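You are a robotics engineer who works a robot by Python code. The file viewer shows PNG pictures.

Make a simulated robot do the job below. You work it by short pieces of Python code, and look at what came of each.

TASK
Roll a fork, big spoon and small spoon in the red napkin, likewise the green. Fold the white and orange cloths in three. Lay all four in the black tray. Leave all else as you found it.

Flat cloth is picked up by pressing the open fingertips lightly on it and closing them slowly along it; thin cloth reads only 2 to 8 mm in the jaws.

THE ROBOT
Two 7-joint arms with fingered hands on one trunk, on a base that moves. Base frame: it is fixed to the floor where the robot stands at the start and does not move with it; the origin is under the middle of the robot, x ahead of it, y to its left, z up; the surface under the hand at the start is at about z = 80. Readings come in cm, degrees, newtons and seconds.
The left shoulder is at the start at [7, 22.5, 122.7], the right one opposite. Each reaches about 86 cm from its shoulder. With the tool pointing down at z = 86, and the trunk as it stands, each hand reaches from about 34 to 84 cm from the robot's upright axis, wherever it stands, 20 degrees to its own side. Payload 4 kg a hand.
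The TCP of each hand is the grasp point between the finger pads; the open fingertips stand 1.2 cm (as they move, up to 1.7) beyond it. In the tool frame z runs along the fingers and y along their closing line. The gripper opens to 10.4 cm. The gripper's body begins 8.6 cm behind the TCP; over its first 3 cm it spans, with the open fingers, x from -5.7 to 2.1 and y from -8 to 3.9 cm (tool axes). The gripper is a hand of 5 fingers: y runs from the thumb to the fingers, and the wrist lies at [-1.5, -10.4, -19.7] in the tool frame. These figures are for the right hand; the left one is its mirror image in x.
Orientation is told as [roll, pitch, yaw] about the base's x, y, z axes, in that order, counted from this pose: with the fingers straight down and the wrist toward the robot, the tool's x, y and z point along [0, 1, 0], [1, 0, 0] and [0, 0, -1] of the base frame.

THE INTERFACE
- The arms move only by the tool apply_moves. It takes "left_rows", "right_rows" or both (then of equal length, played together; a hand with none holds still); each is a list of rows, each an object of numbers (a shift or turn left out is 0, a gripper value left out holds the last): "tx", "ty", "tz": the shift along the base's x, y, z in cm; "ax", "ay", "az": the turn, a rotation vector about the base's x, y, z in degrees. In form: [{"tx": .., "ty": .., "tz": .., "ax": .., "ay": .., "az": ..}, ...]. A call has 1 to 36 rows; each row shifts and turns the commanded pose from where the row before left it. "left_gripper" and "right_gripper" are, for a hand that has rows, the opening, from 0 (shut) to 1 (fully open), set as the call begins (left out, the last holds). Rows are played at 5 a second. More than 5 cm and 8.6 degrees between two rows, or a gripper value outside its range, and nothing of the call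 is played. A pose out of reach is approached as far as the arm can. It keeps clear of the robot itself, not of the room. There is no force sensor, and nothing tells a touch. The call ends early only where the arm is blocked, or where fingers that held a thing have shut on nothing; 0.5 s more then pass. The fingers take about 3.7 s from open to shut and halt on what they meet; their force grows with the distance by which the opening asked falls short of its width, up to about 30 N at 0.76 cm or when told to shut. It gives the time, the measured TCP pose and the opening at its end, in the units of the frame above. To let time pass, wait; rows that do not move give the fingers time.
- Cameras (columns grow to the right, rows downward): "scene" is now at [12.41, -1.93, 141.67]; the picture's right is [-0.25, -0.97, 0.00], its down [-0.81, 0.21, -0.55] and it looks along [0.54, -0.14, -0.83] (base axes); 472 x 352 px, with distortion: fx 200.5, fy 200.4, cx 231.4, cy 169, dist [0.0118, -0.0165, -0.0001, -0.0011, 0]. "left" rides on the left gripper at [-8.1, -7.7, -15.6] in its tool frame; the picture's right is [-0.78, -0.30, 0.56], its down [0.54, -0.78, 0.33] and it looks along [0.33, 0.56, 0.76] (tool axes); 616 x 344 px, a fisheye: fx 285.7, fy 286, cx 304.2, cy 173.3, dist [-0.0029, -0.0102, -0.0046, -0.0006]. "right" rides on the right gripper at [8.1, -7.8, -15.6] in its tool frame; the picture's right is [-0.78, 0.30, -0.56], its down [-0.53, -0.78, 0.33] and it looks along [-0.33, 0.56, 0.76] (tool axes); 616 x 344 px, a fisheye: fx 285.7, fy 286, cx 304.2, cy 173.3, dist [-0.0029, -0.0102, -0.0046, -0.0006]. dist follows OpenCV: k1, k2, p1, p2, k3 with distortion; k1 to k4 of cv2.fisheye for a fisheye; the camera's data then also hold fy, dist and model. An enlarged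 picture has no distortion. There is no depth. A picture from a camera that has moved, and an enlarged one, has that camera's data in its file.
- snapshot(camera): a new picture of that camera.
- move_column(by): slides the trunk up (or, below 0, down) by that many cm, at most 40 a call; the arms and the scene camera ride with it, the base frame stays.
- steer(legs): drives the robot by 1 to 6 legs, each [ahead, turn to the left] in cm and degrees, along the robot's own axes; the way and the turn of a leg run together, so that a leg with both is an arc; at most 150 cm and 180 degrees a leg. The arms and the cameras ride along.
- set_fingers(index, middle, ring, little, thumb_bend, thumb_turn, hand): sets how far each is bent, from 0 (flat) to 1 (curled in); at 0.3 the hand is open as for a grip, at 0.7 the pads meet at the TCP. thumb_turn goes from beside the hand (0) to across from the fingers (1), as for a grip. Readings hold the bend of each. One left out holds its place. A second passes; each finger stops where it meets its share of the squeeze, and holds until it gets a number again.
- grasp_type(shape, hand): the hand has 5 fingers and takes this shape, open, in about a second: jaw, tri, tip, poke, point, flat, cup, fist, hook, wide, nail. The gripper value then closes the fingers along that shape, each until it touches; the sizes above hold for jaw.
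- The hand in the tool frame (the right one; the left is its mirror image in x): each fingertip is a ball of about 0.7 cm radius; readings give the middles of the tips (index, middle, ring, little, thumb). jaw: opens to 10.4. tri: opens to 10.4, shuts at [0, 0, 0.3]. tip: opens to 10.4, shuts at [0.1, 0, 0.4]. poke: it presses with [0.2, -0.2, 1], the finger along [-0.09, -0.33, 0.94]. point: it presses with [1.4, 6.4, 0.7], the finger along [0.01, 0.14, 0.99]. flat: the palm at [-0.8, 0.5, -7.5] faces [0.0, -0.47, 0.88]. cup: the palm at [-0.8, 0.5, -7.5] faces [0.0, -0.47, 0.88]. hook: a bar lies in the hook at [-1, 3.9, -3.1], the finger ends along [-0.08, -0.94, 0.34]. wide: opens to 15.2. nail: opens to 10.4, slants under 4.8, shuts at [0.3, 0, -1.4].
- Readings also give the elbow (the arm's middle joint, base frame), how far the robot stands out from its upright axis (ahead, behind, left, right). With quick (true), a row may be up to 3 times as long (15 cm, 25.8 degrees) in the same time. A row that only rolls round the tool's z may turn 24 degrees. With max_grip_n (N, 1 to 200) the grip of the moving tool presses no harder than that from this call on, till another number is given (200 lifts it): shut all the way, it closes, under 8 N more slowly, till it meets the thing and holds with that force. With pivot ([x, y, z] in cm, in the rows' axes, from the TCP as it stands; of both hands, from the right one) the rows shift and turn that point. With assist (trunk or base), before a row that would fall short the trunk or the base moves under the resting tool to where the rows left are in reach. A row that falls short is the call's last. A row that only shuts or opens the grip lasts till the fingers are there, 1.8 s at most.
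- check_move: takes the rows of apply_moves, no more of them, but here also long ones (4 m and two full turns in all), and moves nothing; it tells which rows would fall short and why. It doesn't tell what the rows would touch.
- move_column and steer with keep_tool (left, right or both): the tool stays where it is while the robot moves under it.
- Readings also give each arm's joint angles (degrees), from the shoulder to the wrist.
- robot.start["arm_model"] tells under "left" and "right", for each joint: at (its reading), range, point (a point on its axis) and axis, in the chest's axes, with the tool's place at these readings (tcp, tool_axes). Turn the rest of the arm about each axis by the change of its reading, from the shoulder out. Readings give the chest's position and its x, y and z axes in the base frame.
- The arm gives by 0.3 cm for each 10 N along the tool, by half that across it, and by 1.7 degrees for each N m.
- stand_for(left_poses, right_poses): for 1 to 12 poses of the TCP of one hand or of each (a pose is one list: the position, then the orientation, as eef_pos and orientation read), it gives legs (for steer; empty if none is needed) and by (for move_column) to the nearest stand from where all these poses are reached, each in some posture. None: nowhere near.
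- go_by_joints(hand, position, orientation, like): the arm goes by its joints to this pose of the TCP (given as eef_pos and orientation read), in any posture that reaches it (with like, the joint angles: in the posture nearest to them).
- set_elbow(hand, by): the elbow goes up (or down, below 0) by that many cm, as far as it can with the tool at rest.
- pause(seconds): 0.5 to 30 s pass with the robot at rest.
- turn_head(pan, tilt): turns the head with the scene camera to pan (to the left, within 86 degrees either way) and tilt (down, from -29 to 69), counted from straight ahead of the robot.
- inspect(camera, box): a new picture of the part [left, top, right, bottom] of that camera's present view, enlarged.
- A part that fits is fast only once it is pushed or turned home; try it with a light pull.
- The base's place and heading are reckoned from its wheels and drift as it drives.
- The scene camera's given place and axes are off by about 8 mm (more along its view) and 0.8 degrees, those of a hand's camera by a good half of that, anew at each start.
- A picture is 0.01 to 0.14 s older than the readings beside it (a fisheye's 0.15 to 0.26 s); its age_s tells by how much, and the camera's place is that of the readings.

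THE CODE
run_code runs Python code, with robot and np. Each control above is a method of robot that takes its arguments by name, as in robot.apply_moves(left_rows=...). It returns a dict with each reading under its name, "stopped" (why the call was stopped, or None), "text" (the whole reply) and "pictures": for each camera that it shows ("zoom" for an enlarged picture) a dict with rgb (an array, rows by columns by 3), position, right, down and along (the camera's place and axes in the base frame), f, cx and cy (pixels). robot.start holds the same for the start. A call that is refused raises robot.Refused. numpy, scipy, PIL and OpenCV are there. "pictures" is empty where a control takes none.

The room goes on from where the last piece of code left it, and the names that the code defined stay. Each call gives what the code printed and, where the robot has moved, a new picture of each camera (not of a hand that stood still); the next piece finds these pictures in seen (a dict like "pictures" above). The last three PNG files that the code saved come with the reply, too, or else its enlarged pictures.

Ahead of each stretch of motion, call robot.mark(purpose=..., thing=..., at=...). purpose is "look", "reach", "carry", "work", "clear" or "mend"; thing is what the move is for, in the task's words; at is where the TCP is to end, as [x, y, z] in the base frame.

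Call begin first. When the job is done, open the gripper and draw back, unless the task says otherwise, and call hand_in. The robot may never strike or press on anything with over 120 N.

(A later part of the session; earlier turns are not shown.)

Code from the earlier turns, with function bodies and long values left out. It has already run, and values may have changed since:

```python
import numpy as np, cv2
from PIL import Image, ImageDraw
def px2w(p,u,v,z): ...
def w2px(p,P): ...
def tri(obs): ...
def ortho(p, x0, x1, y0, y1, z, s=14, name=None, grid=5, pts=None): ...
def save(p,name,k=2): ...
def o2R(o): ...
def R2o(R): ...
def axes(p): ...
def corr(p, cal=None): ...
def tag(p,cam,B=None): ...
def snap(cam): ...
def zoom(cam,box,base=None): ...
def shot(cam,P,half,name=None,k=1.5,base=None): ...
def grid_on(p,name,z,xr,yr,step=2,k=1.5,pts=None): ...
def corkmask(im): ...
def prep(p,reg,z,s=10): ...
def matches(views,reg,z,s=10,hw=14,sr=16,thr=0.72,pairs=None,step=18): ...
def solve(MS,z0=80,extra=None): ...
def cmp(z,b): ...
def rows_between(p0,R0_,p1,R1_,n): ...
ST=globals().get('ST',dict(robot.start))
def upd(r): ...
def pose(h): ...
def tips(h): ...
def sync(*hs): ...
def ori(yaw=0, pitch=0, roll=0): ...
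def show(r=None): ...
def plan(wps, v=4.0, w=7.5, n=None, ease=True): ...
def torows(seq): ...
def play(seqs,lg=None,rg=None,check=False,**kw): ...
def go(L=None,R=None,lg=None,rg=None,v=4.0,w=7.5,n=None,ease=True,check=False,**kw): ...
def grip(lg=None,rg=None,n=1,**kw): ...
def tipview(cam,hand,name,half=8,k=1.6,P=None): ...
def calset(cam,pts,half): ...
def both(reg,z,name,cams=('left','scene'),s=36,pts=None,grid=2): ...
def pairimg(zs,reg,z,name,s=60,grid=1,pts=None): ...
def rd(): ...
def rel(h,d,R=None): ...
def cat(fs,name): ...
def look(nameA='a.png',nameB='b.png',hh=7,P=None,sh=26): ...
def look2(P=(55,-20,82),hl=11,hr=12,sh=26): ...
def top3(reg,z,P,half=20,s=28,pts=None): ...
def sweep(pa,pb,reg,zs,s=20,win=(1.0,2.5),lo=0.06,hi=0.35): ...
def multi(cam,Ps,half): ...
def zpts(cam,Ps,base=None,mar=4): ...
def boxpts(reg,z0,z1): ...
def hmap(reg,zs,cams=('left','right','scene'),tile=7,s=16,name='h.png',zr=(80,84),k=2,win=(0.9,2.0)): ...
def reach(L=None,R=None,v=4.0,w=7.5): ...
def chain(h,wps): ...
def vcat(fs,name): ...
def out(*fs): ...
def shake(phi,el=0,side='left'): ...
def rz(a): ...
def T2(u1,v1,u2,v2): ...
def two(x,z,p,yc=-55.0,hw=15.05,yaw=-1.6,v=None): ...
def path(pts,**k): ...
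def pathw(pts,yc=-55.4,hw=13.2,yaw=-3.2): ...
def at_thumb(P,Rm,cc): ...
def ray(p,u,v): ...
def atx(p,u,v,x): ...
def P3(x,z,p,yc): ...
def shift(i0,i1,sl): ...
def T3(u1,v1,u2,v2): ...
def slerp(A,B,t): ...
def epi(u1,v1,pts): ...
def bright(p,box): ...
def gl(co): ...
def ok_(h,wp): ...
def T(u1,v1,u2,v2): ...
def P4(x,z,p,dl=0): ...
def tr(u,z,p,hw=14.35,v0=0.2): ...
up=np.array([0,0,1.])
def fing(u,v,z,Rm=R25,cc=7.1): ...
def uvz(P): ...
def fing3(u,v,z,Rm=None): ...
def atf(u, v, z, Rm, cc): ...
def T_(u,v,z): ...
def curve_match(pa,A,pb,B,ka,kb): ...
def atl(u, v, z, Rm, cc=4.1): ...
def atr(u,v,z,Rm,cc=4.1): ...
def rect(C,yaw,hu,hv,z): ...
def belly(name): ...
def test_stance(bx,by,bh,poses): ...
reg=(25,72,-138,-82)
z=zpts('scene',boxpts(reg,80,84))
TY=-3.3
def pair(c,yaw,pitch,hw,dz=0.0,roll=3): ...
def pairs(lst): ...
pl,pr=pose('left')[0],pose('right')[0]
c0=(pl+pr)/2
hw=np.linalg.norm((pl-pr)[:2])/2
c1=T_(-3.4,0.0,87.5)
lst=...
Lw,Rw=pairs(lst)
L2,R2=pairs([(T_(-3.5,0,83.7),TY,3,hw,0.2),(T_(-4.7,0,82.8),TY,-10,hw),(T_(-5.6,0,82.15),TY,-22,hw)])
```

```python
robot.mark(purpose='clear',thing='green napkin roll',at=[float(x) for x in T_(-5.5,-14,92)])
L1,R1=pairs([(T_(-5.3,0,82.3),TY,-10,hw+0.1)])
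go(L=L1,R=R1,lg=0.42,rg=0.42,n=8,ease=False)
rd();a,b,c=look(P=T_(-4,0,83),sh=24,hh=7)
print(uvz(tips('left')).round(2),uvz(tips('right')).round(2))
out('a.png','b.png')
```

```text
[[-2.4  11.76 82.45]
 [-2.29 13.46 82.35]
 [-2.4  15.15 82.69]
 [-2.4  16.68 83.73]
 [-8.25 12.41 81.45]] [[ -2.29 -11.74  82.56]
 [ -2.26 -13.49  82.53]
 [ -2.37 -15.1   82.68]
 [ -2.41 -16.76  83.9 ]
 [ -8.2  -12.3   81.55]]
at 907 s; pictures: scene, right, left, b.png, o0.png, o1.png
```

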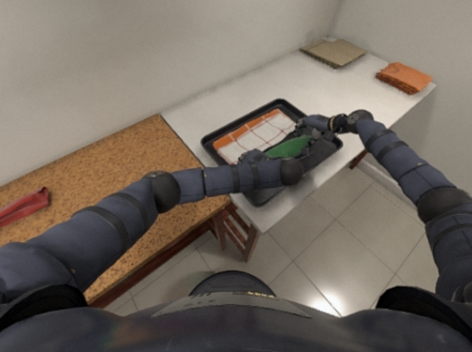

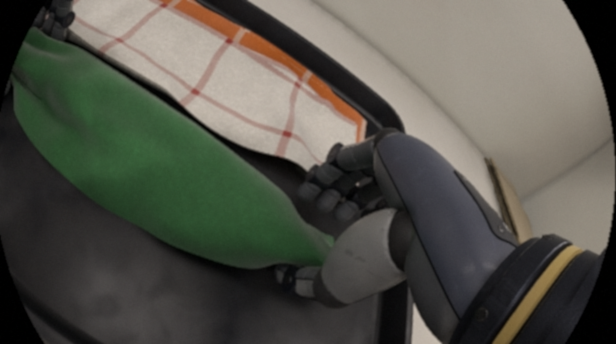

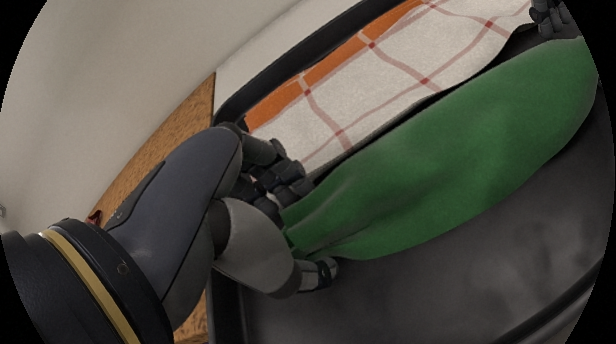

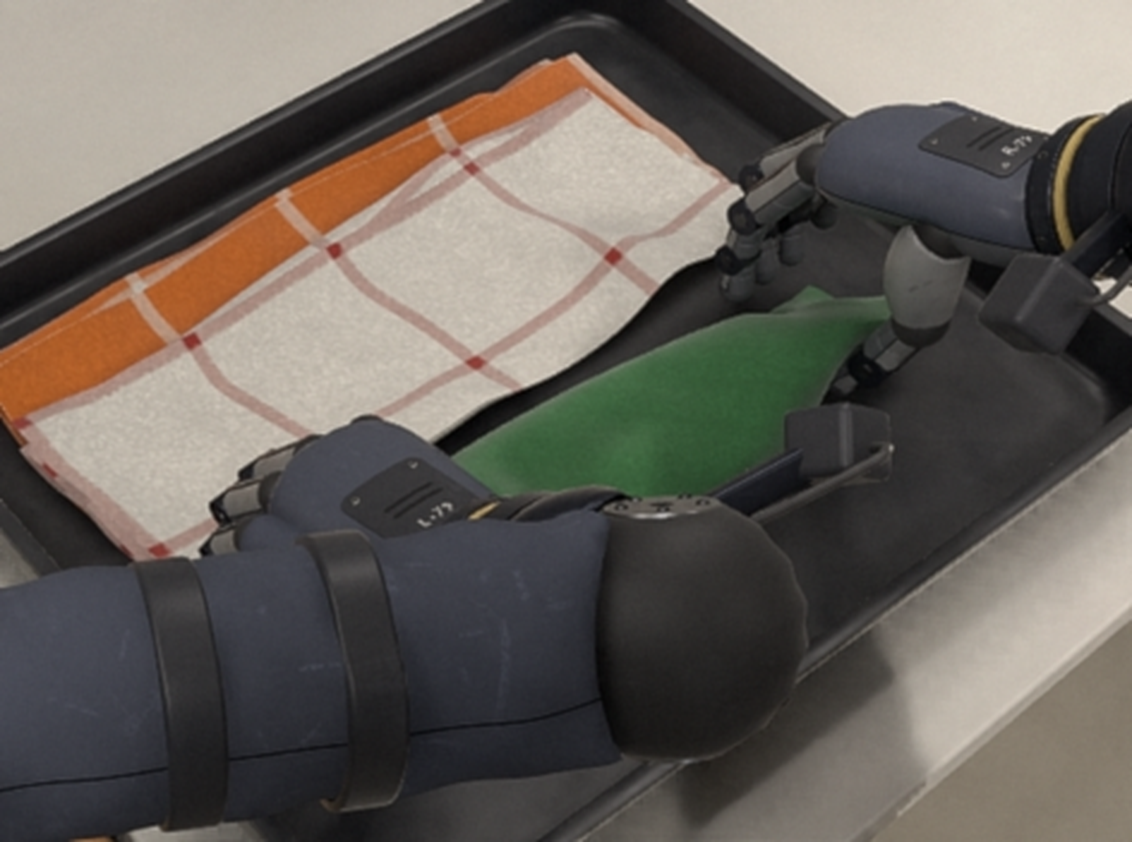

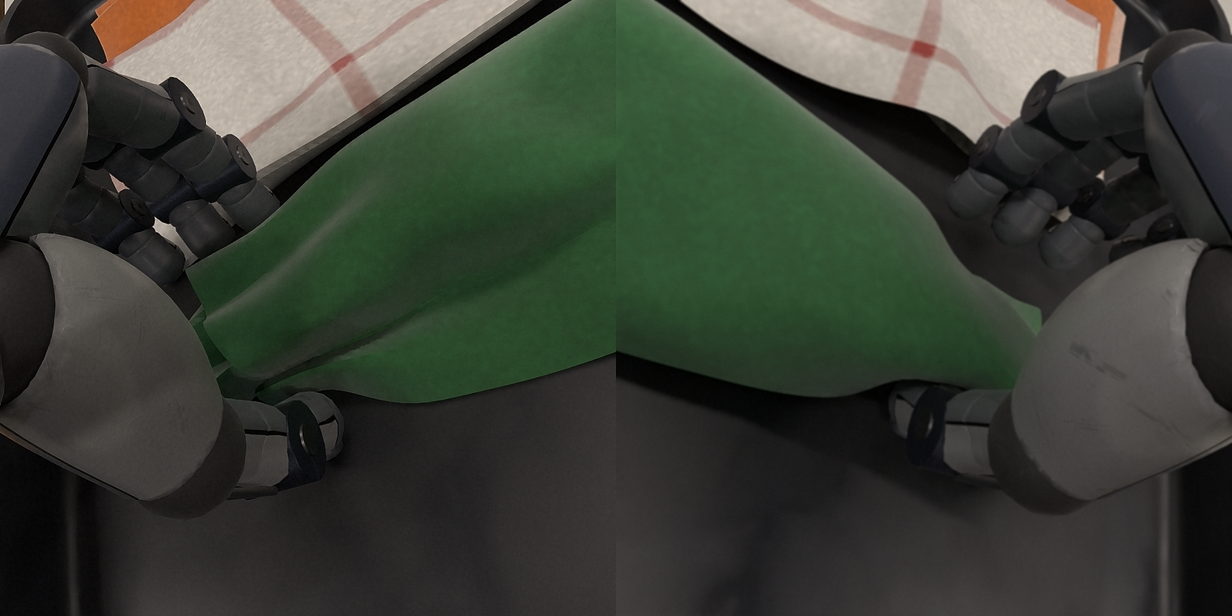

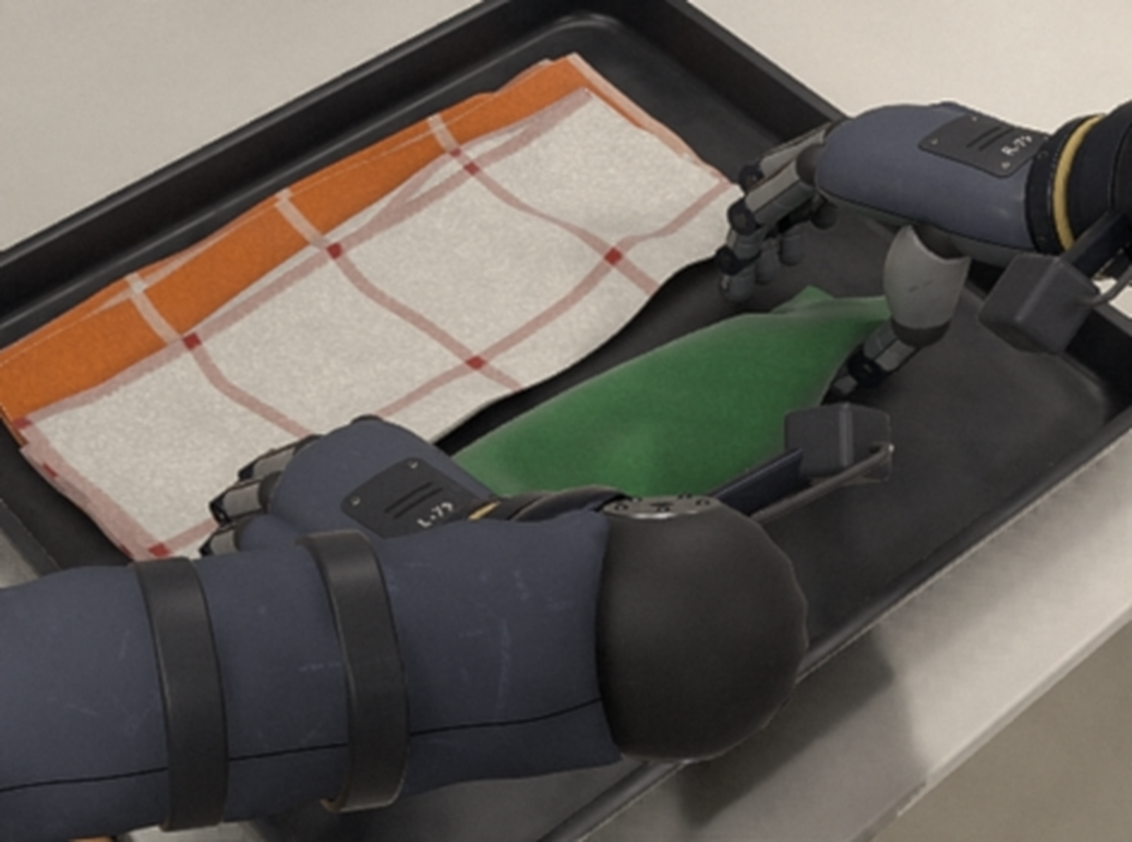

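```python
L1,R1=pairs([(T_(-6.2,0,83.6),TY,-4,hw+0.9),(T_(-6.6,0,87.5),TY,0,hw+1.6),(T_(-4,0.5,94),TY-8,0,hw+2)])
if reach(L=L1,R=R1,v=2):
    go(L=L1,R=R1,lg=0.55,rg=0.55,v=2)
    rd();show()
    reg=(28,58,-131,-88)
    zr_=zpts('right',boxpts(reg,80,84)); zl_=zpts('left',boxpts(reg,80,84))
    ortho(zr_,*reg,81.5,s=20,name='t0.png',grid=2);ortho(zl_,*reg,81.5,s=20,name='t1.png',grid=2)
    A=Image.open('t0.png');B=Image.open('t1.png');I=Image.new('RGB',(A.width,A.height*2));I.paste(A,(0,0));I.paste(B,(0,A.height));I.save('b.png')
    H,Cq=hmap((34,50,-128,-91),np.arange(79.8,86.01,0.2),name='h.png',zr=(80,85),k=2,cams=('left','right'))
    out('b.png','h.png')
```

```text
8 rows ok
left [47.21, -94.94, 94.0] [-3.0, -0.1, -11.5] w 5.59 err [0.08 0.05 0.  ] elbow [52.7, -63.5, 110.0] q [67.3, 5.5, -80.0, 92.4, 30.5, -107.0, 104.1]
right [41.58, -122.97, 94.09] [3.0, 0.0, -11.3] w 5.54 err [ 0.04 -0.02  0.09] elbow [2.7, -110.4, 111.2] q [60.4, 44.1, -53.6, 70.6, 75.1, -60.2, -11.2]
t 909.5 base [9.01, -57.89, -40.0] chest z 122.44
at 910 s; pictures: scene, right, left, h.png, o0.png, o1.png
```

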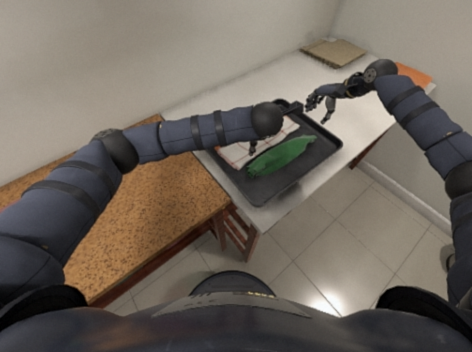

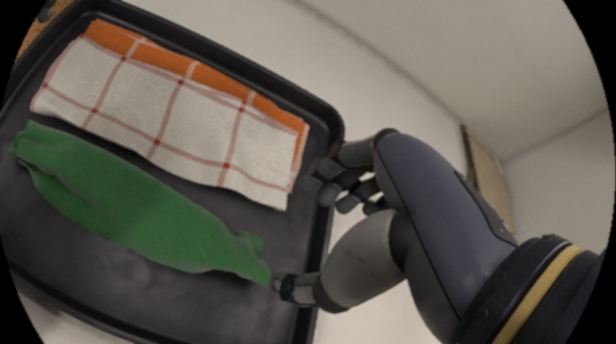

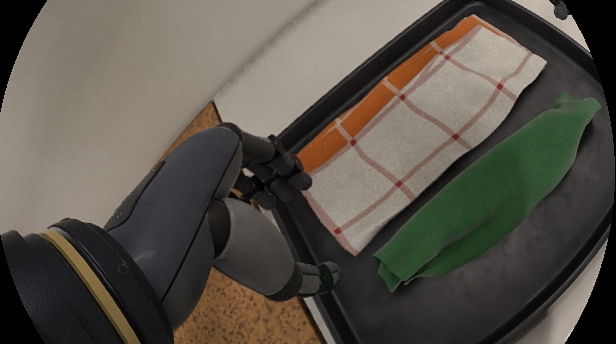

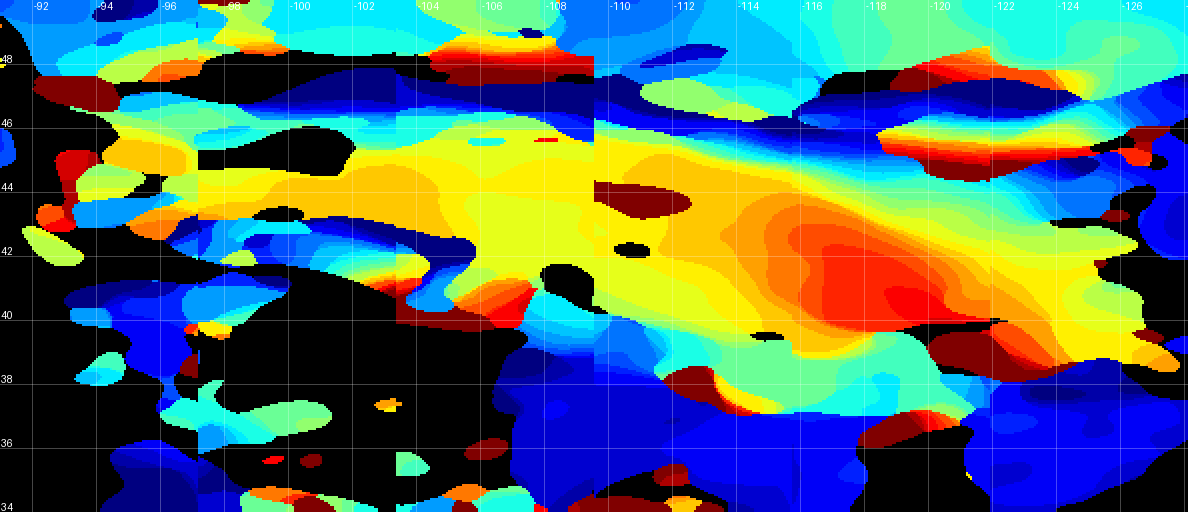

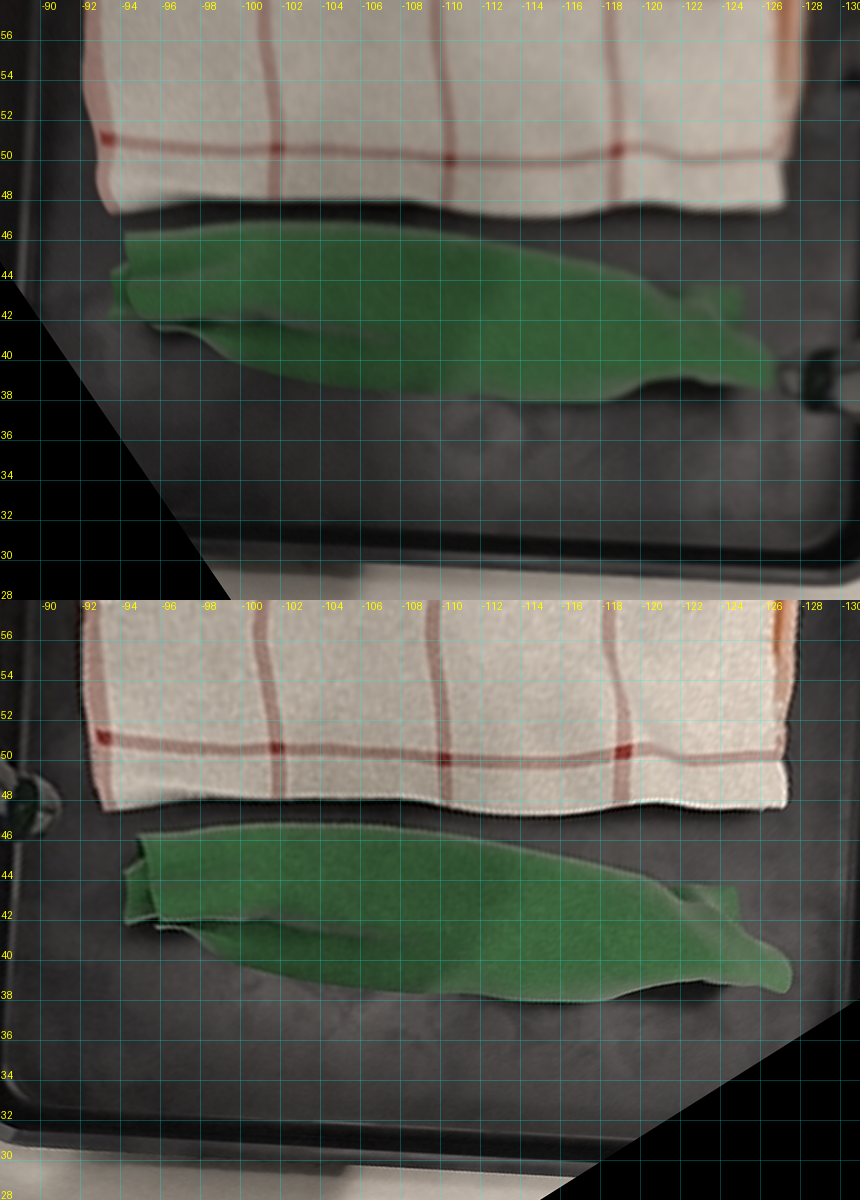

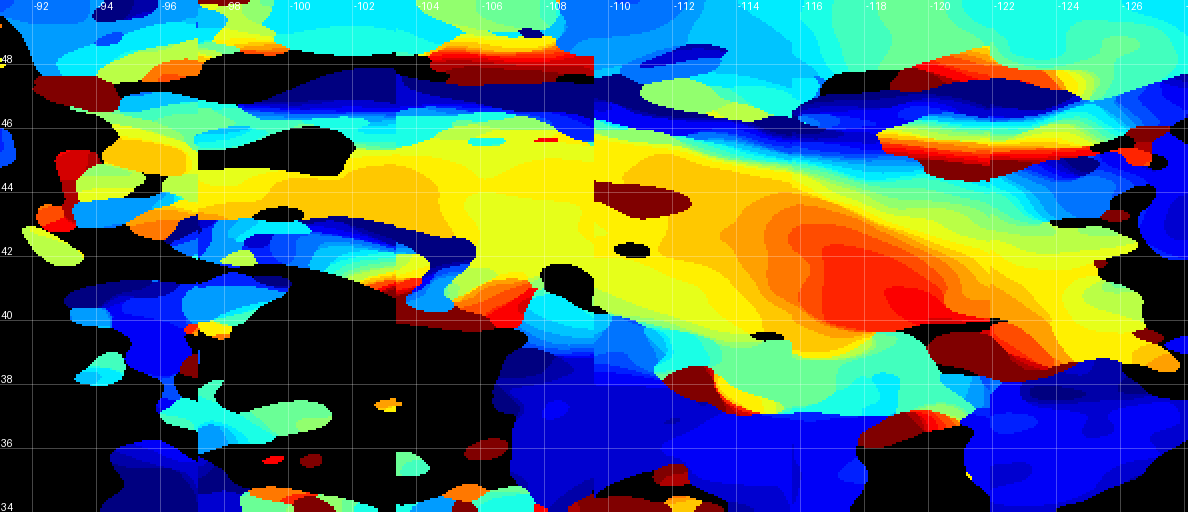

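```python
a=shot('scene',np.array([42.5,-106,82]),14,'a.png',2.2)
b1=shot('left',np.array([43,-97,82]),6);b2=shot('right',np.array([41,-122,82]),6)
cat([Image.fromarray(b1['rgb']),Image.fromarray(b2['rgb'])],'b.png')
out('a.png','b.png')
```

```text
at 910 s; pictures: b.png, o0.png, o1.png
```

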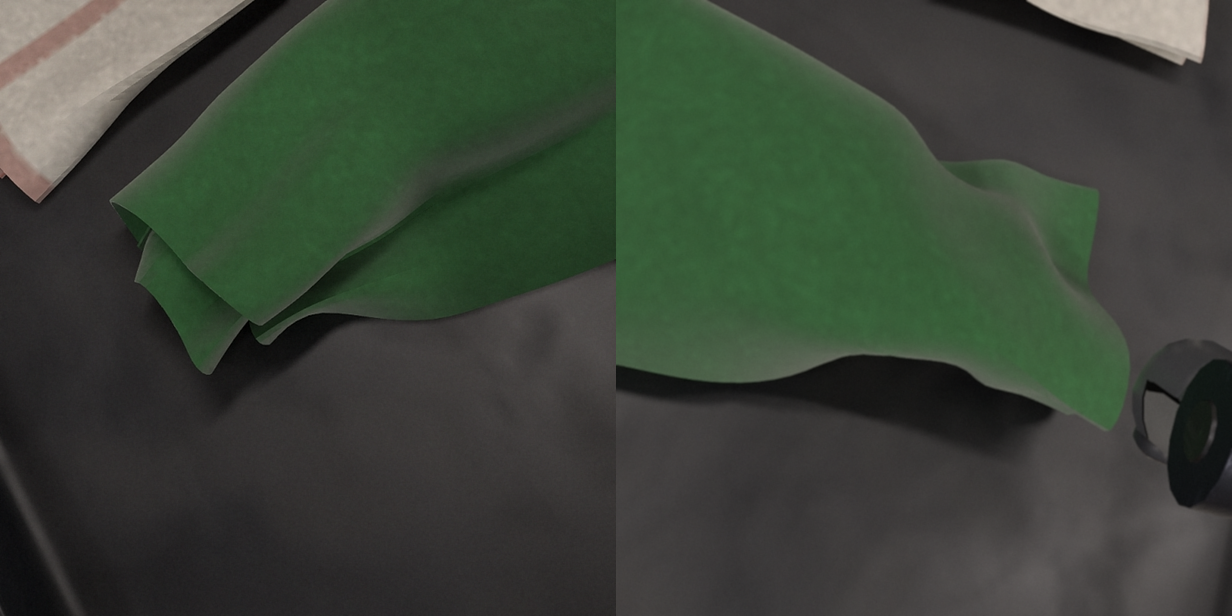

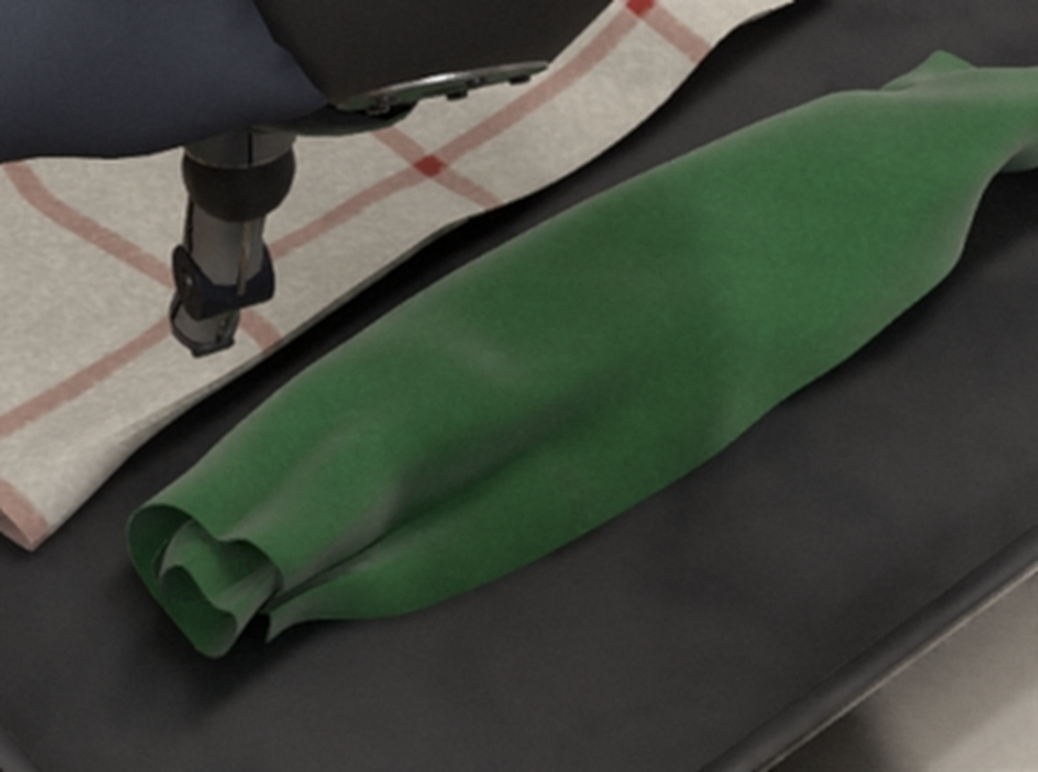

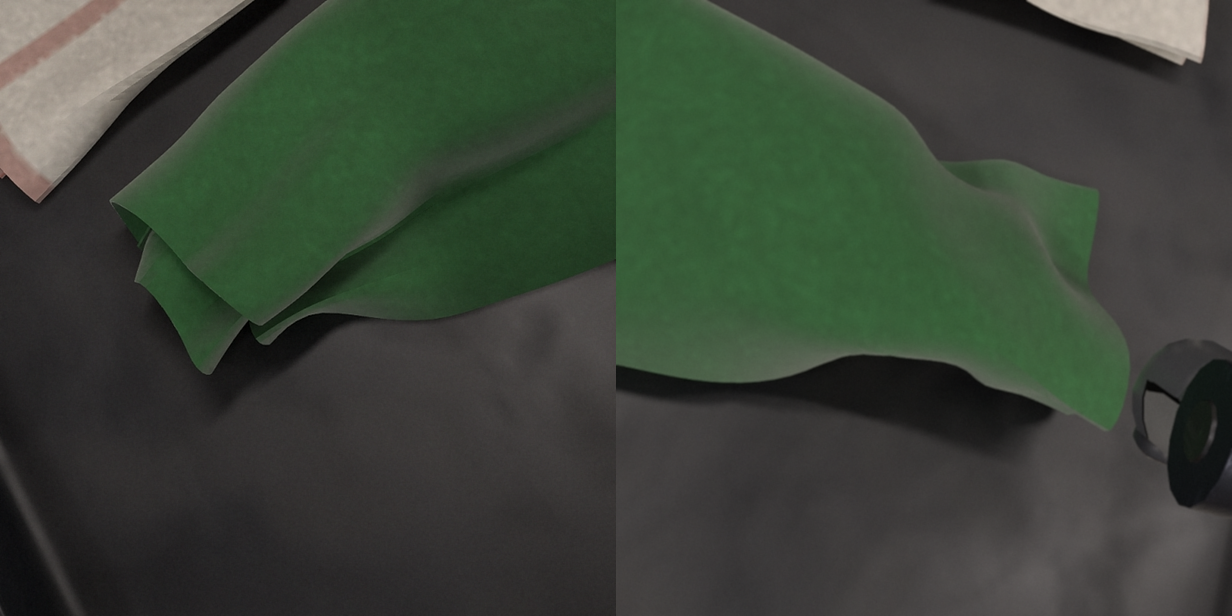

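```python
robot.mark(purpose='reach',thing='red napkin roll',at=[81.0,-35.0,81.0])
upd(robot.steer(legs=[[-20,0],[0,68],[18,-12]]));sync();show();print(ST['stopped'])
reg=(70,92,-42,0)
z=zpts('scene',boxpts(reg,80,84)); save(z,'a.png',2); ortho(z,*reg,81,s=24,name='b.png',grid=2)
out('a.png','b.png')
```

```text
left [62.77, -28.77, 93.99] [-3.0, 0.0, 43.3] w 5.59 err [0. 0. 0.] elbow [40.4, -6.2, 110.0] q [67.2, 5.4, -79.9, 92.2, 30.4, -107.1, 104.2]
right [82.35, -49.56, 94.16] [3.0, 0.0, 43.4] w 5.54 err [0. 0. 0.] elbow [49.7, -74.0, 111.2] q [60.4, 44.1, -53.5, 70.5, 75.1, -60.3, -11.2]
t 915.8 base [10.14, -38.91, 14.9] chest z 122.45
None
at 916 s; pictures: scene, right, left, b.png, o0.png, o1.png
```

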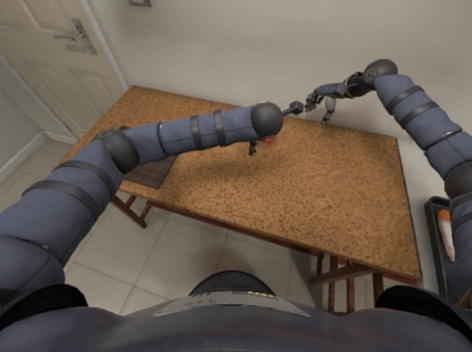

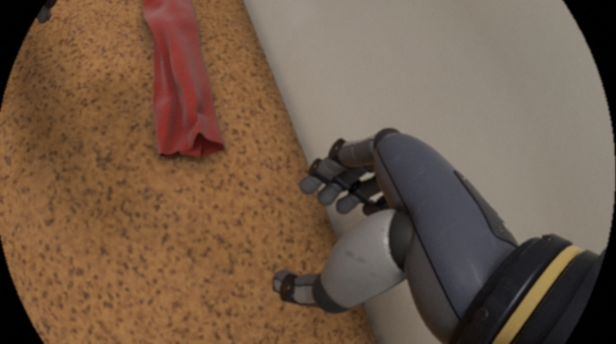

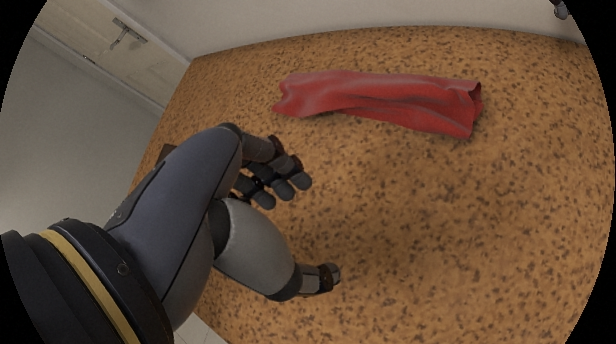

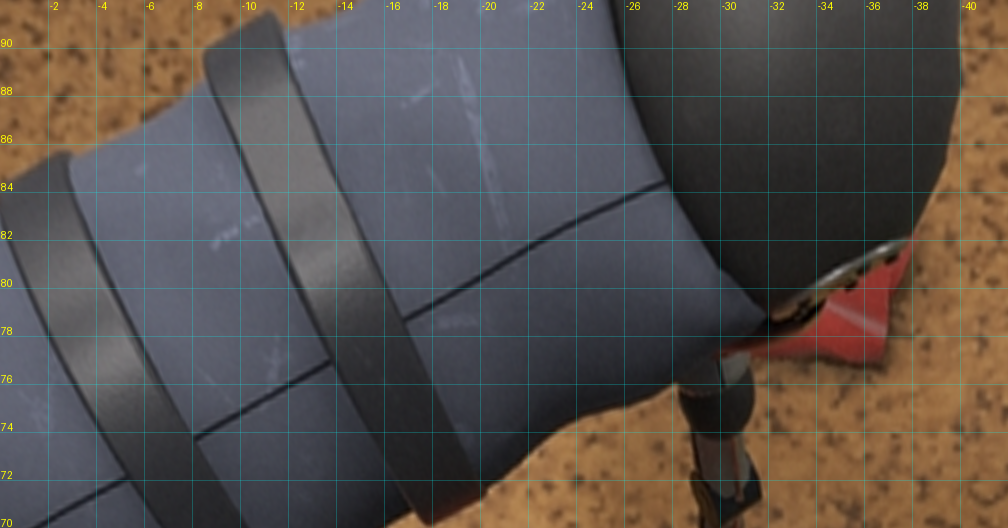

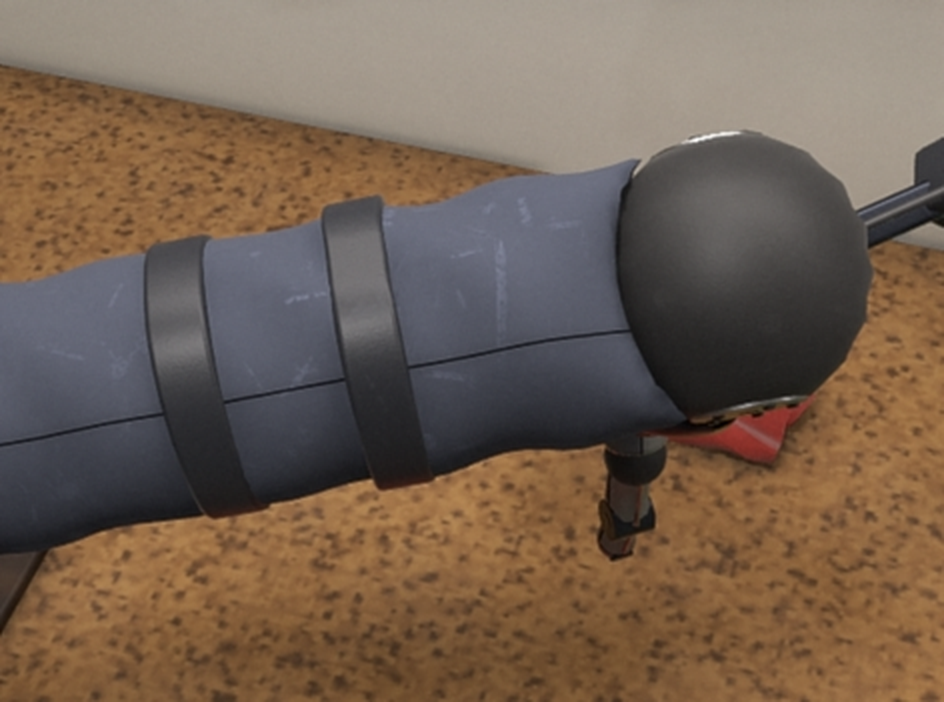

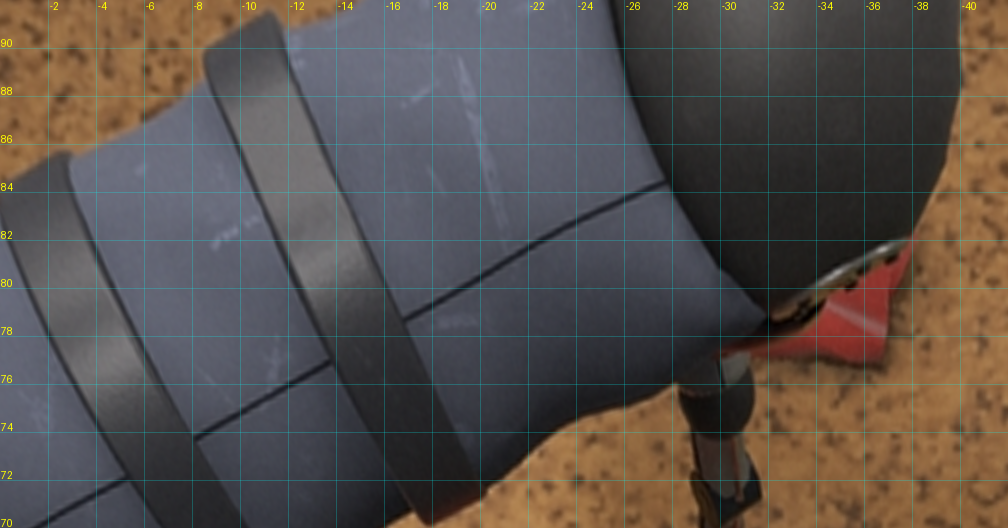

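```python
reg=(72,92,-42,-1)
zr_=zpts('right',boxpts(reg,80,84)); zl_=zpts('left',boxpts(reg,80,84))
ortho(zr_,*reg,81,s=24,name='t0.png',grid=2);ortho(zl_,*reg,81,s=24,name='t1.png',grid=2)
A=Image.open('t0.png');B=Image.open('t1.png');I=Image.new('RGB',(A.width,A.height*2));I.paste(A,(0,0));I.paste(B,(0,A.height));I.save('b.png')
e=shot('right',np.array([81,-36,81.2]),5.5,'a.png',1.6)
f=shot('left',np.array([80,-20,81.2]),13,'c.png',1.8)
out('a.png','b.png','c.png')
```

```text
at 916 s; pictures: o0.png, o1.png, o2.png
```

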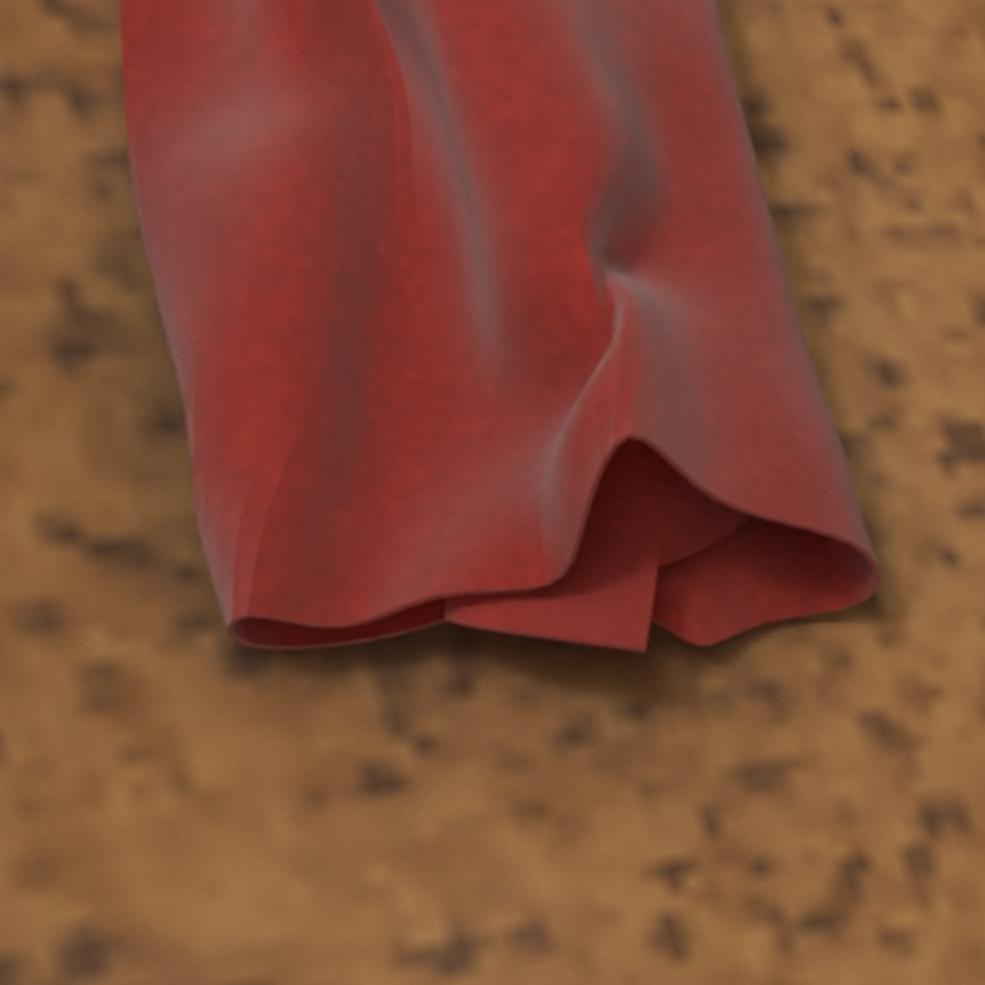

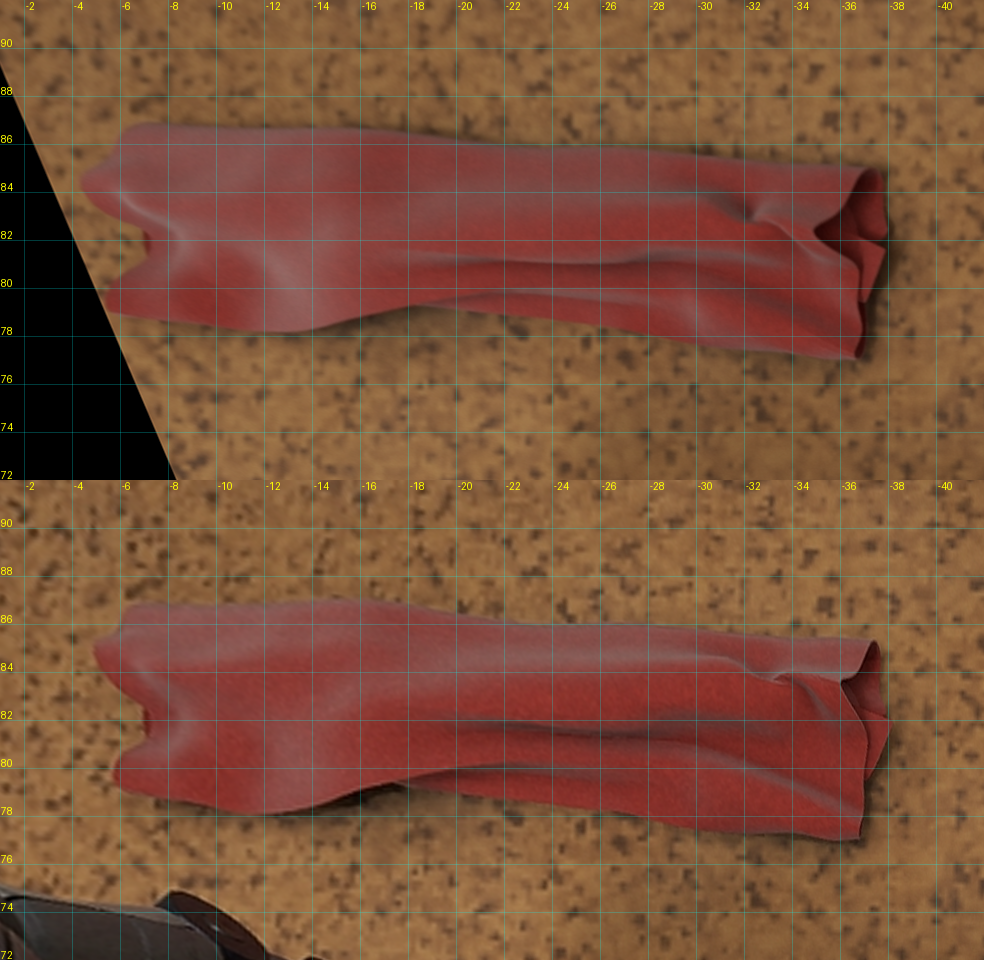

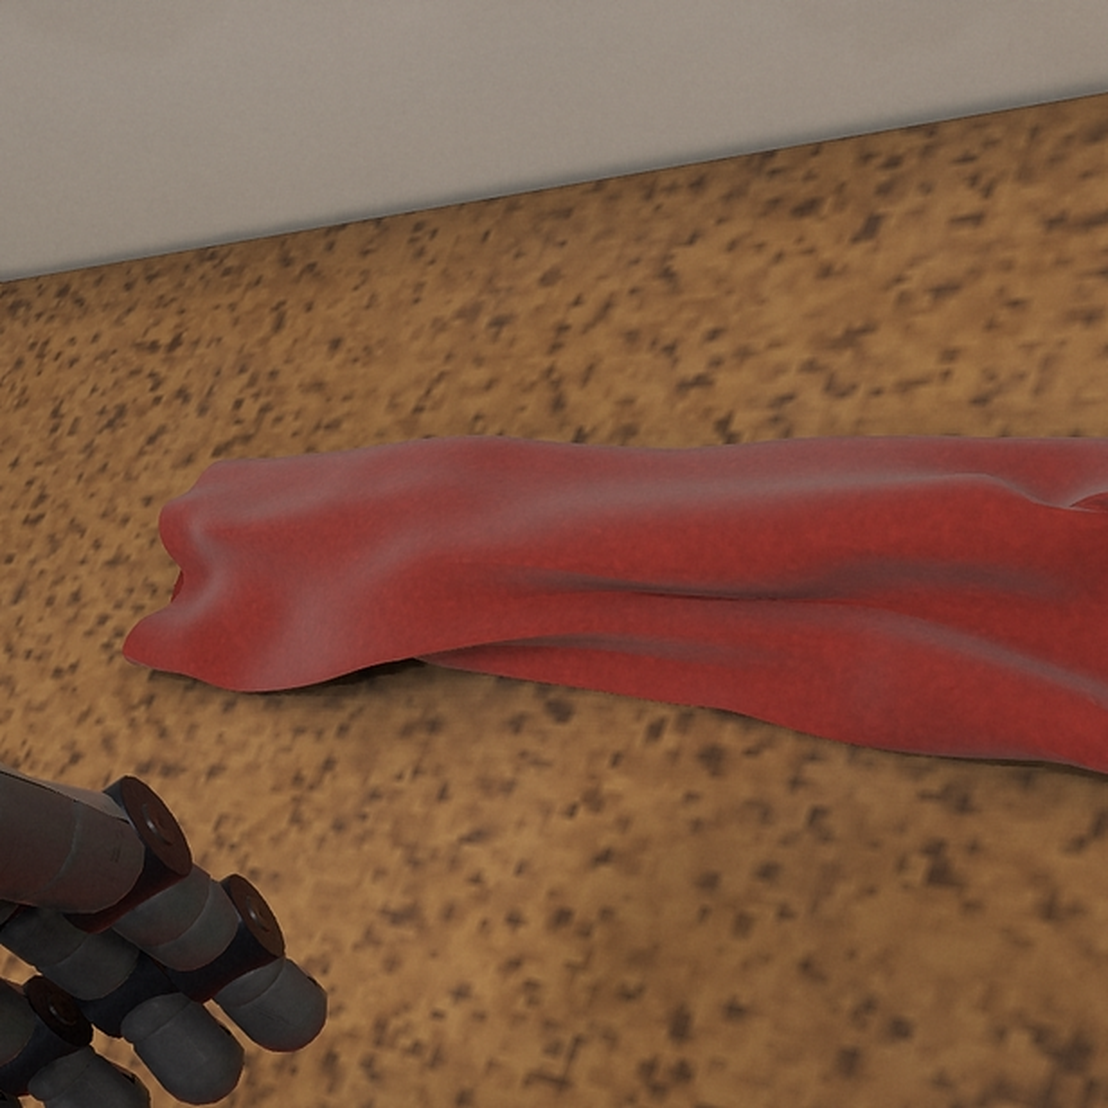

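```python
import inspect as _i
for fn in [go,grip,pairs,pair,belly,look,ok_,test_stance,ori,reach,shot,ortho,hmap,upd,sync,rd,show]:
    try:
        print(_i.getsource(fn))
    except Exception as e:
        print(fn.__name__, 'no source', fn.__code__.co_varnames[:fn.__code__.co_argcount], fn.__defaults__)
show()
```

```text
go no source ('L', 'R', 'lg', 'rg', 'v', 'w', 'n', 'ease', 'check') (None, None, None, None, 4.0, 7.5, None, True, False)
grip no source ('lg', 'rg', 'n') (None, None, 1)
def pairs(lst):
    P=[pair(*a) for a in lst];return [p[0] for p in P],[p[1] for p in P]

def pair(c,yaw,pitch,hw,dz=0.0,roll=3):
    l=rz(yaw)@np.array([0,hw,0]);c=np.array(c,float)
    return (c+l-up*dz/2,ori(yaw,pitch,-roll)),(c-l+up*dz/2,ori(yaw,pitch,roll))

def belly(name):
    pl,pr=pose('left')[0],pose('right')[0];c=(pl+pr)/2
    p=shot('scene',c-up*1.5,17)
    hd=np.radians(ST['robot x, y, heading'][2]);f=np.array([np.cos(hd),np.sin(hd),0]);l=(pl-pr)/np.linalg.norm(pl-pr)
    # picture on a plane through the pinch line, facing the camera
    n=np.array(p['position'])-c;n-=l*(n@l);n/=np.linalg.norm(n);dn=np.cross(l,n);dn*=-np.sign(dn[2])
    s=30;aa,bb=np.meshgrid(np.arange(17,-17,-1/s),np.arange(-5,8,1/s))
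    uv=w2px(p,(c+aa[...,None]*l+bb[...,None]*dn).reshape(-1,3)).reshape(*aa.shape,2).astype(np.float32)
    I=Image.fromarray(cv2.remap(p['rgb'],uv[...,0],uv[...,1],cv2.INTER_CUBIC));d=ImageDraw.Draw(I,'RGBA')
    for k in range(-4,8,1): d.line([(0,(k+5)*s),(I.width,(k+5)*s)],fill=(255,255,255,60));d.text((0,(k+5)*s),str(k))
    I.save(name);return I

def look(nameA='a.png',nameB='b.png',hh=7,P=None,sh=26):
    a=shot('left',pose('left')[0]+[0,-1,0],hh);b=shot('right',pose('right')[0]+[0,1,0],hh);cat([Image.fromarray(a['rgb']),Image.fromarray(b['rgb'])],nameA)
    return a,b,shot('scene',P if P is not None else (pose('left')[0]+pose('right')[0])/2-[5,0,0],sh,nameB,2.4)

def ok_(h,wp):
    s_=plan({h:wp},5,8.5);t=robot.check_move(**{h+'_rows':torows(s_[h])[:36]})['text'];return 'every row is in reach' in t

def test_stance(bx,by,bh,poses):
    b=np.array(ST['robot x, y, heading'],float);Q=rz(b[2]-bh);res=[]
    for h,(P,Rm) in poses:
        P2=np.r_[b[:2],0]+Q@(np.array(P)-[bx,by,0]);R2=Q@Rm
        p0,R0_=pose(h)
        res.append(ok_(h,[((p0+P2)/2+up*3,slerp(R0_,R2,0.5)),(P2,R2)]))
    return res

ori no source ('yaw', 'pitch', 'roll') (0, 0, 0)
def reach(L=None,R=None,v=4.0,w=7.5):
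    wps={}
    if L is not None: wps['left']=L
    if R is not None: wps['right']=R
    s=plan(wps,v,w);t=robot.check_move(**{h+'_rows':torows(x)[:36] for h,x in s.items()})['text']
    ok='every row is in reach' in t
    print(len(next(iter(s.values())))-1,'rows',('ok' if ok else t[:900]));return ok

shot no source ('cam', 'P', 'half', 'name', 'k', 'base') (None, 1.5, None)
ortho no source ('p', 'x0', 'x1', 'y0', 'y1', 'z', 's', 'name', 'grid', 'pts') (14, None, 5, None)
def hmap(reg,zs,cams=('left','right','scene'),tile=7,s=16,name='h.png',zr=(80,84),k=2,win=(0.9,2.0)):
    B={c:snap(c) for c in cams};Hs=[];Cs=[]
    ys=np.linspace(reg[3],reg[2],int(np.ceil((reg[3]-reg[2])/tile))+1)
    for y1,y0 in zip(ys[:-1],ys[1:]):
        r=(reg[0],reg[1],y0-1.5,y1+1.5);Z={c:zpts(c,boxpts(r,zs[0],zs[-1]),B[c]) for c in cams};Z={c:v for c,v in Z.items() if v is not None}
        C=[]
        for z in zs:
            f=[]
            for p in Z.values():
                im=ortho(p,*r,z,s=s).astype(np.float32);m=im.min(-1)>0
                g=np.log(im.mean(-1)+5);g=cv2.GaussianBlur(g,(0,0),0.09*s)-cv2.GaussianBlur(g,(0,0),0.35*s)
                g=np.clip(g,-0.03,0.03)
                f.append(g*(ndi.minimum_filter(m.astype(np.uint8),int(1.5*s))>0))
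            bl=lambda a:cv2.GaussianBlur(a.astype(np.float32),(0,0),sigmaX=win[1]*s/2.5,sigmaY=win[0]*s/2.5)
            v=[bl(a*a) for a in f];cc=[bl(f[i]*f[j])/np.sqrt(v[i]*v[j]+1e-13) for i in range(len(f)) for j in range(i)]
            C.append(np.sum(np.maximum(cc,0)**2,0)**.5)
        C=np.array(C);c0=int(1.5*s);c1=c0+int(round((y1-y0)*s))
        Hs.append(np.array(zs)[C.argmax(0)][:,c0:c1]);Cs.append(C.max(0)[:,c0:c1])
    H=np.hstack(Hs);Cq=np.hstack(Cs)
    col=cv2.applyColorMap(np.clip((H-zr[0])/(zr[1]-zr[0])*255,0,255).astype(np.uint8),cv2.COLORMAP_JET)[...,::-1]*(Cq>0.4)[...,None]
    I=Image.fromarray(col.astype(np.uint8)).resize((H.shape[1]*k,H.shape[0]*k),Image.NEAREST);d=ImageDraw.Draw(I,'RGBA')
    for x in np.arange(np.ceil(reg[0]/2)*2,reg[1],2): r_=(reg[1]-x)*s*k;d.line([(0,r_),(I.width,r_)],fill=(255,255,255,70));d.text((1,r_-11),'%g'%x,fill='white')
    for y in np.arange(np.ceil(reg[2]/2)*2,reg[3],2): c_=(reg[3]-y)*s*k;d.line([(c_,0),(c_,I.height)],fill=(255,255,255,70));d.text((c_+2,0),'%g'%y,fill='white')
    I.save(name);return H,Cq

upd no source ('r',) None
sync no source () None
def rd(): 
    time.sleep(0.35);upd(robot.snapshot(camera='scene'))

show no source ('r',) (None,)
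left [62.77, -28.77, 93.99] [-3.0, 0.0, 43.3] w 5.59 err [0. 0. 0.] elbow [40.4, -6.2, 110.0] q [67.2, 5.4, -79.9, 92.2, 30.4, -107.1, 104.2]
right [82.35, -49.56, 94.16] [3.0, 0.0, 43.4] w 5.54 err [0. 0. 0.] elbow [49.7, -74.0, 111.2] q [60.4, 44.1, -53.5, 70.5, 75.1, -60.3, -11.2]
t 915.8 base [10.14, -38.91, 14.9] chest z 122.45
at 916 s; pictures: none, as the robot has not moved
```

```python
p=snap('scene');Image.fromarray(p['rgb']).resize((944,704),Image.LANCZOS).save('a.png')
z=zpts('scene',boxpts((72,92,-42,0),80,84))
ortho(z,72,92,-42,0,81.0,s=22,name='b.png',grid=2)
for hw_,c in [((82.6,-9.3),'left'),((81.2,-35.0),'right')]:
    rl=-3 if c=='left' else 3
    print(c,ok_(c,[(np.array([hw_[0],hw_[1],88.]),ori(-3,-0.8,rl)),(np.array([hw_[0],hw_[1],81.08]),ori(-3,-0.8,rl))]))
out('a.png','b.png')
```

```text
left False
right True
at 916 s; pictures: scene, b.png, o0.png, o1.png
```

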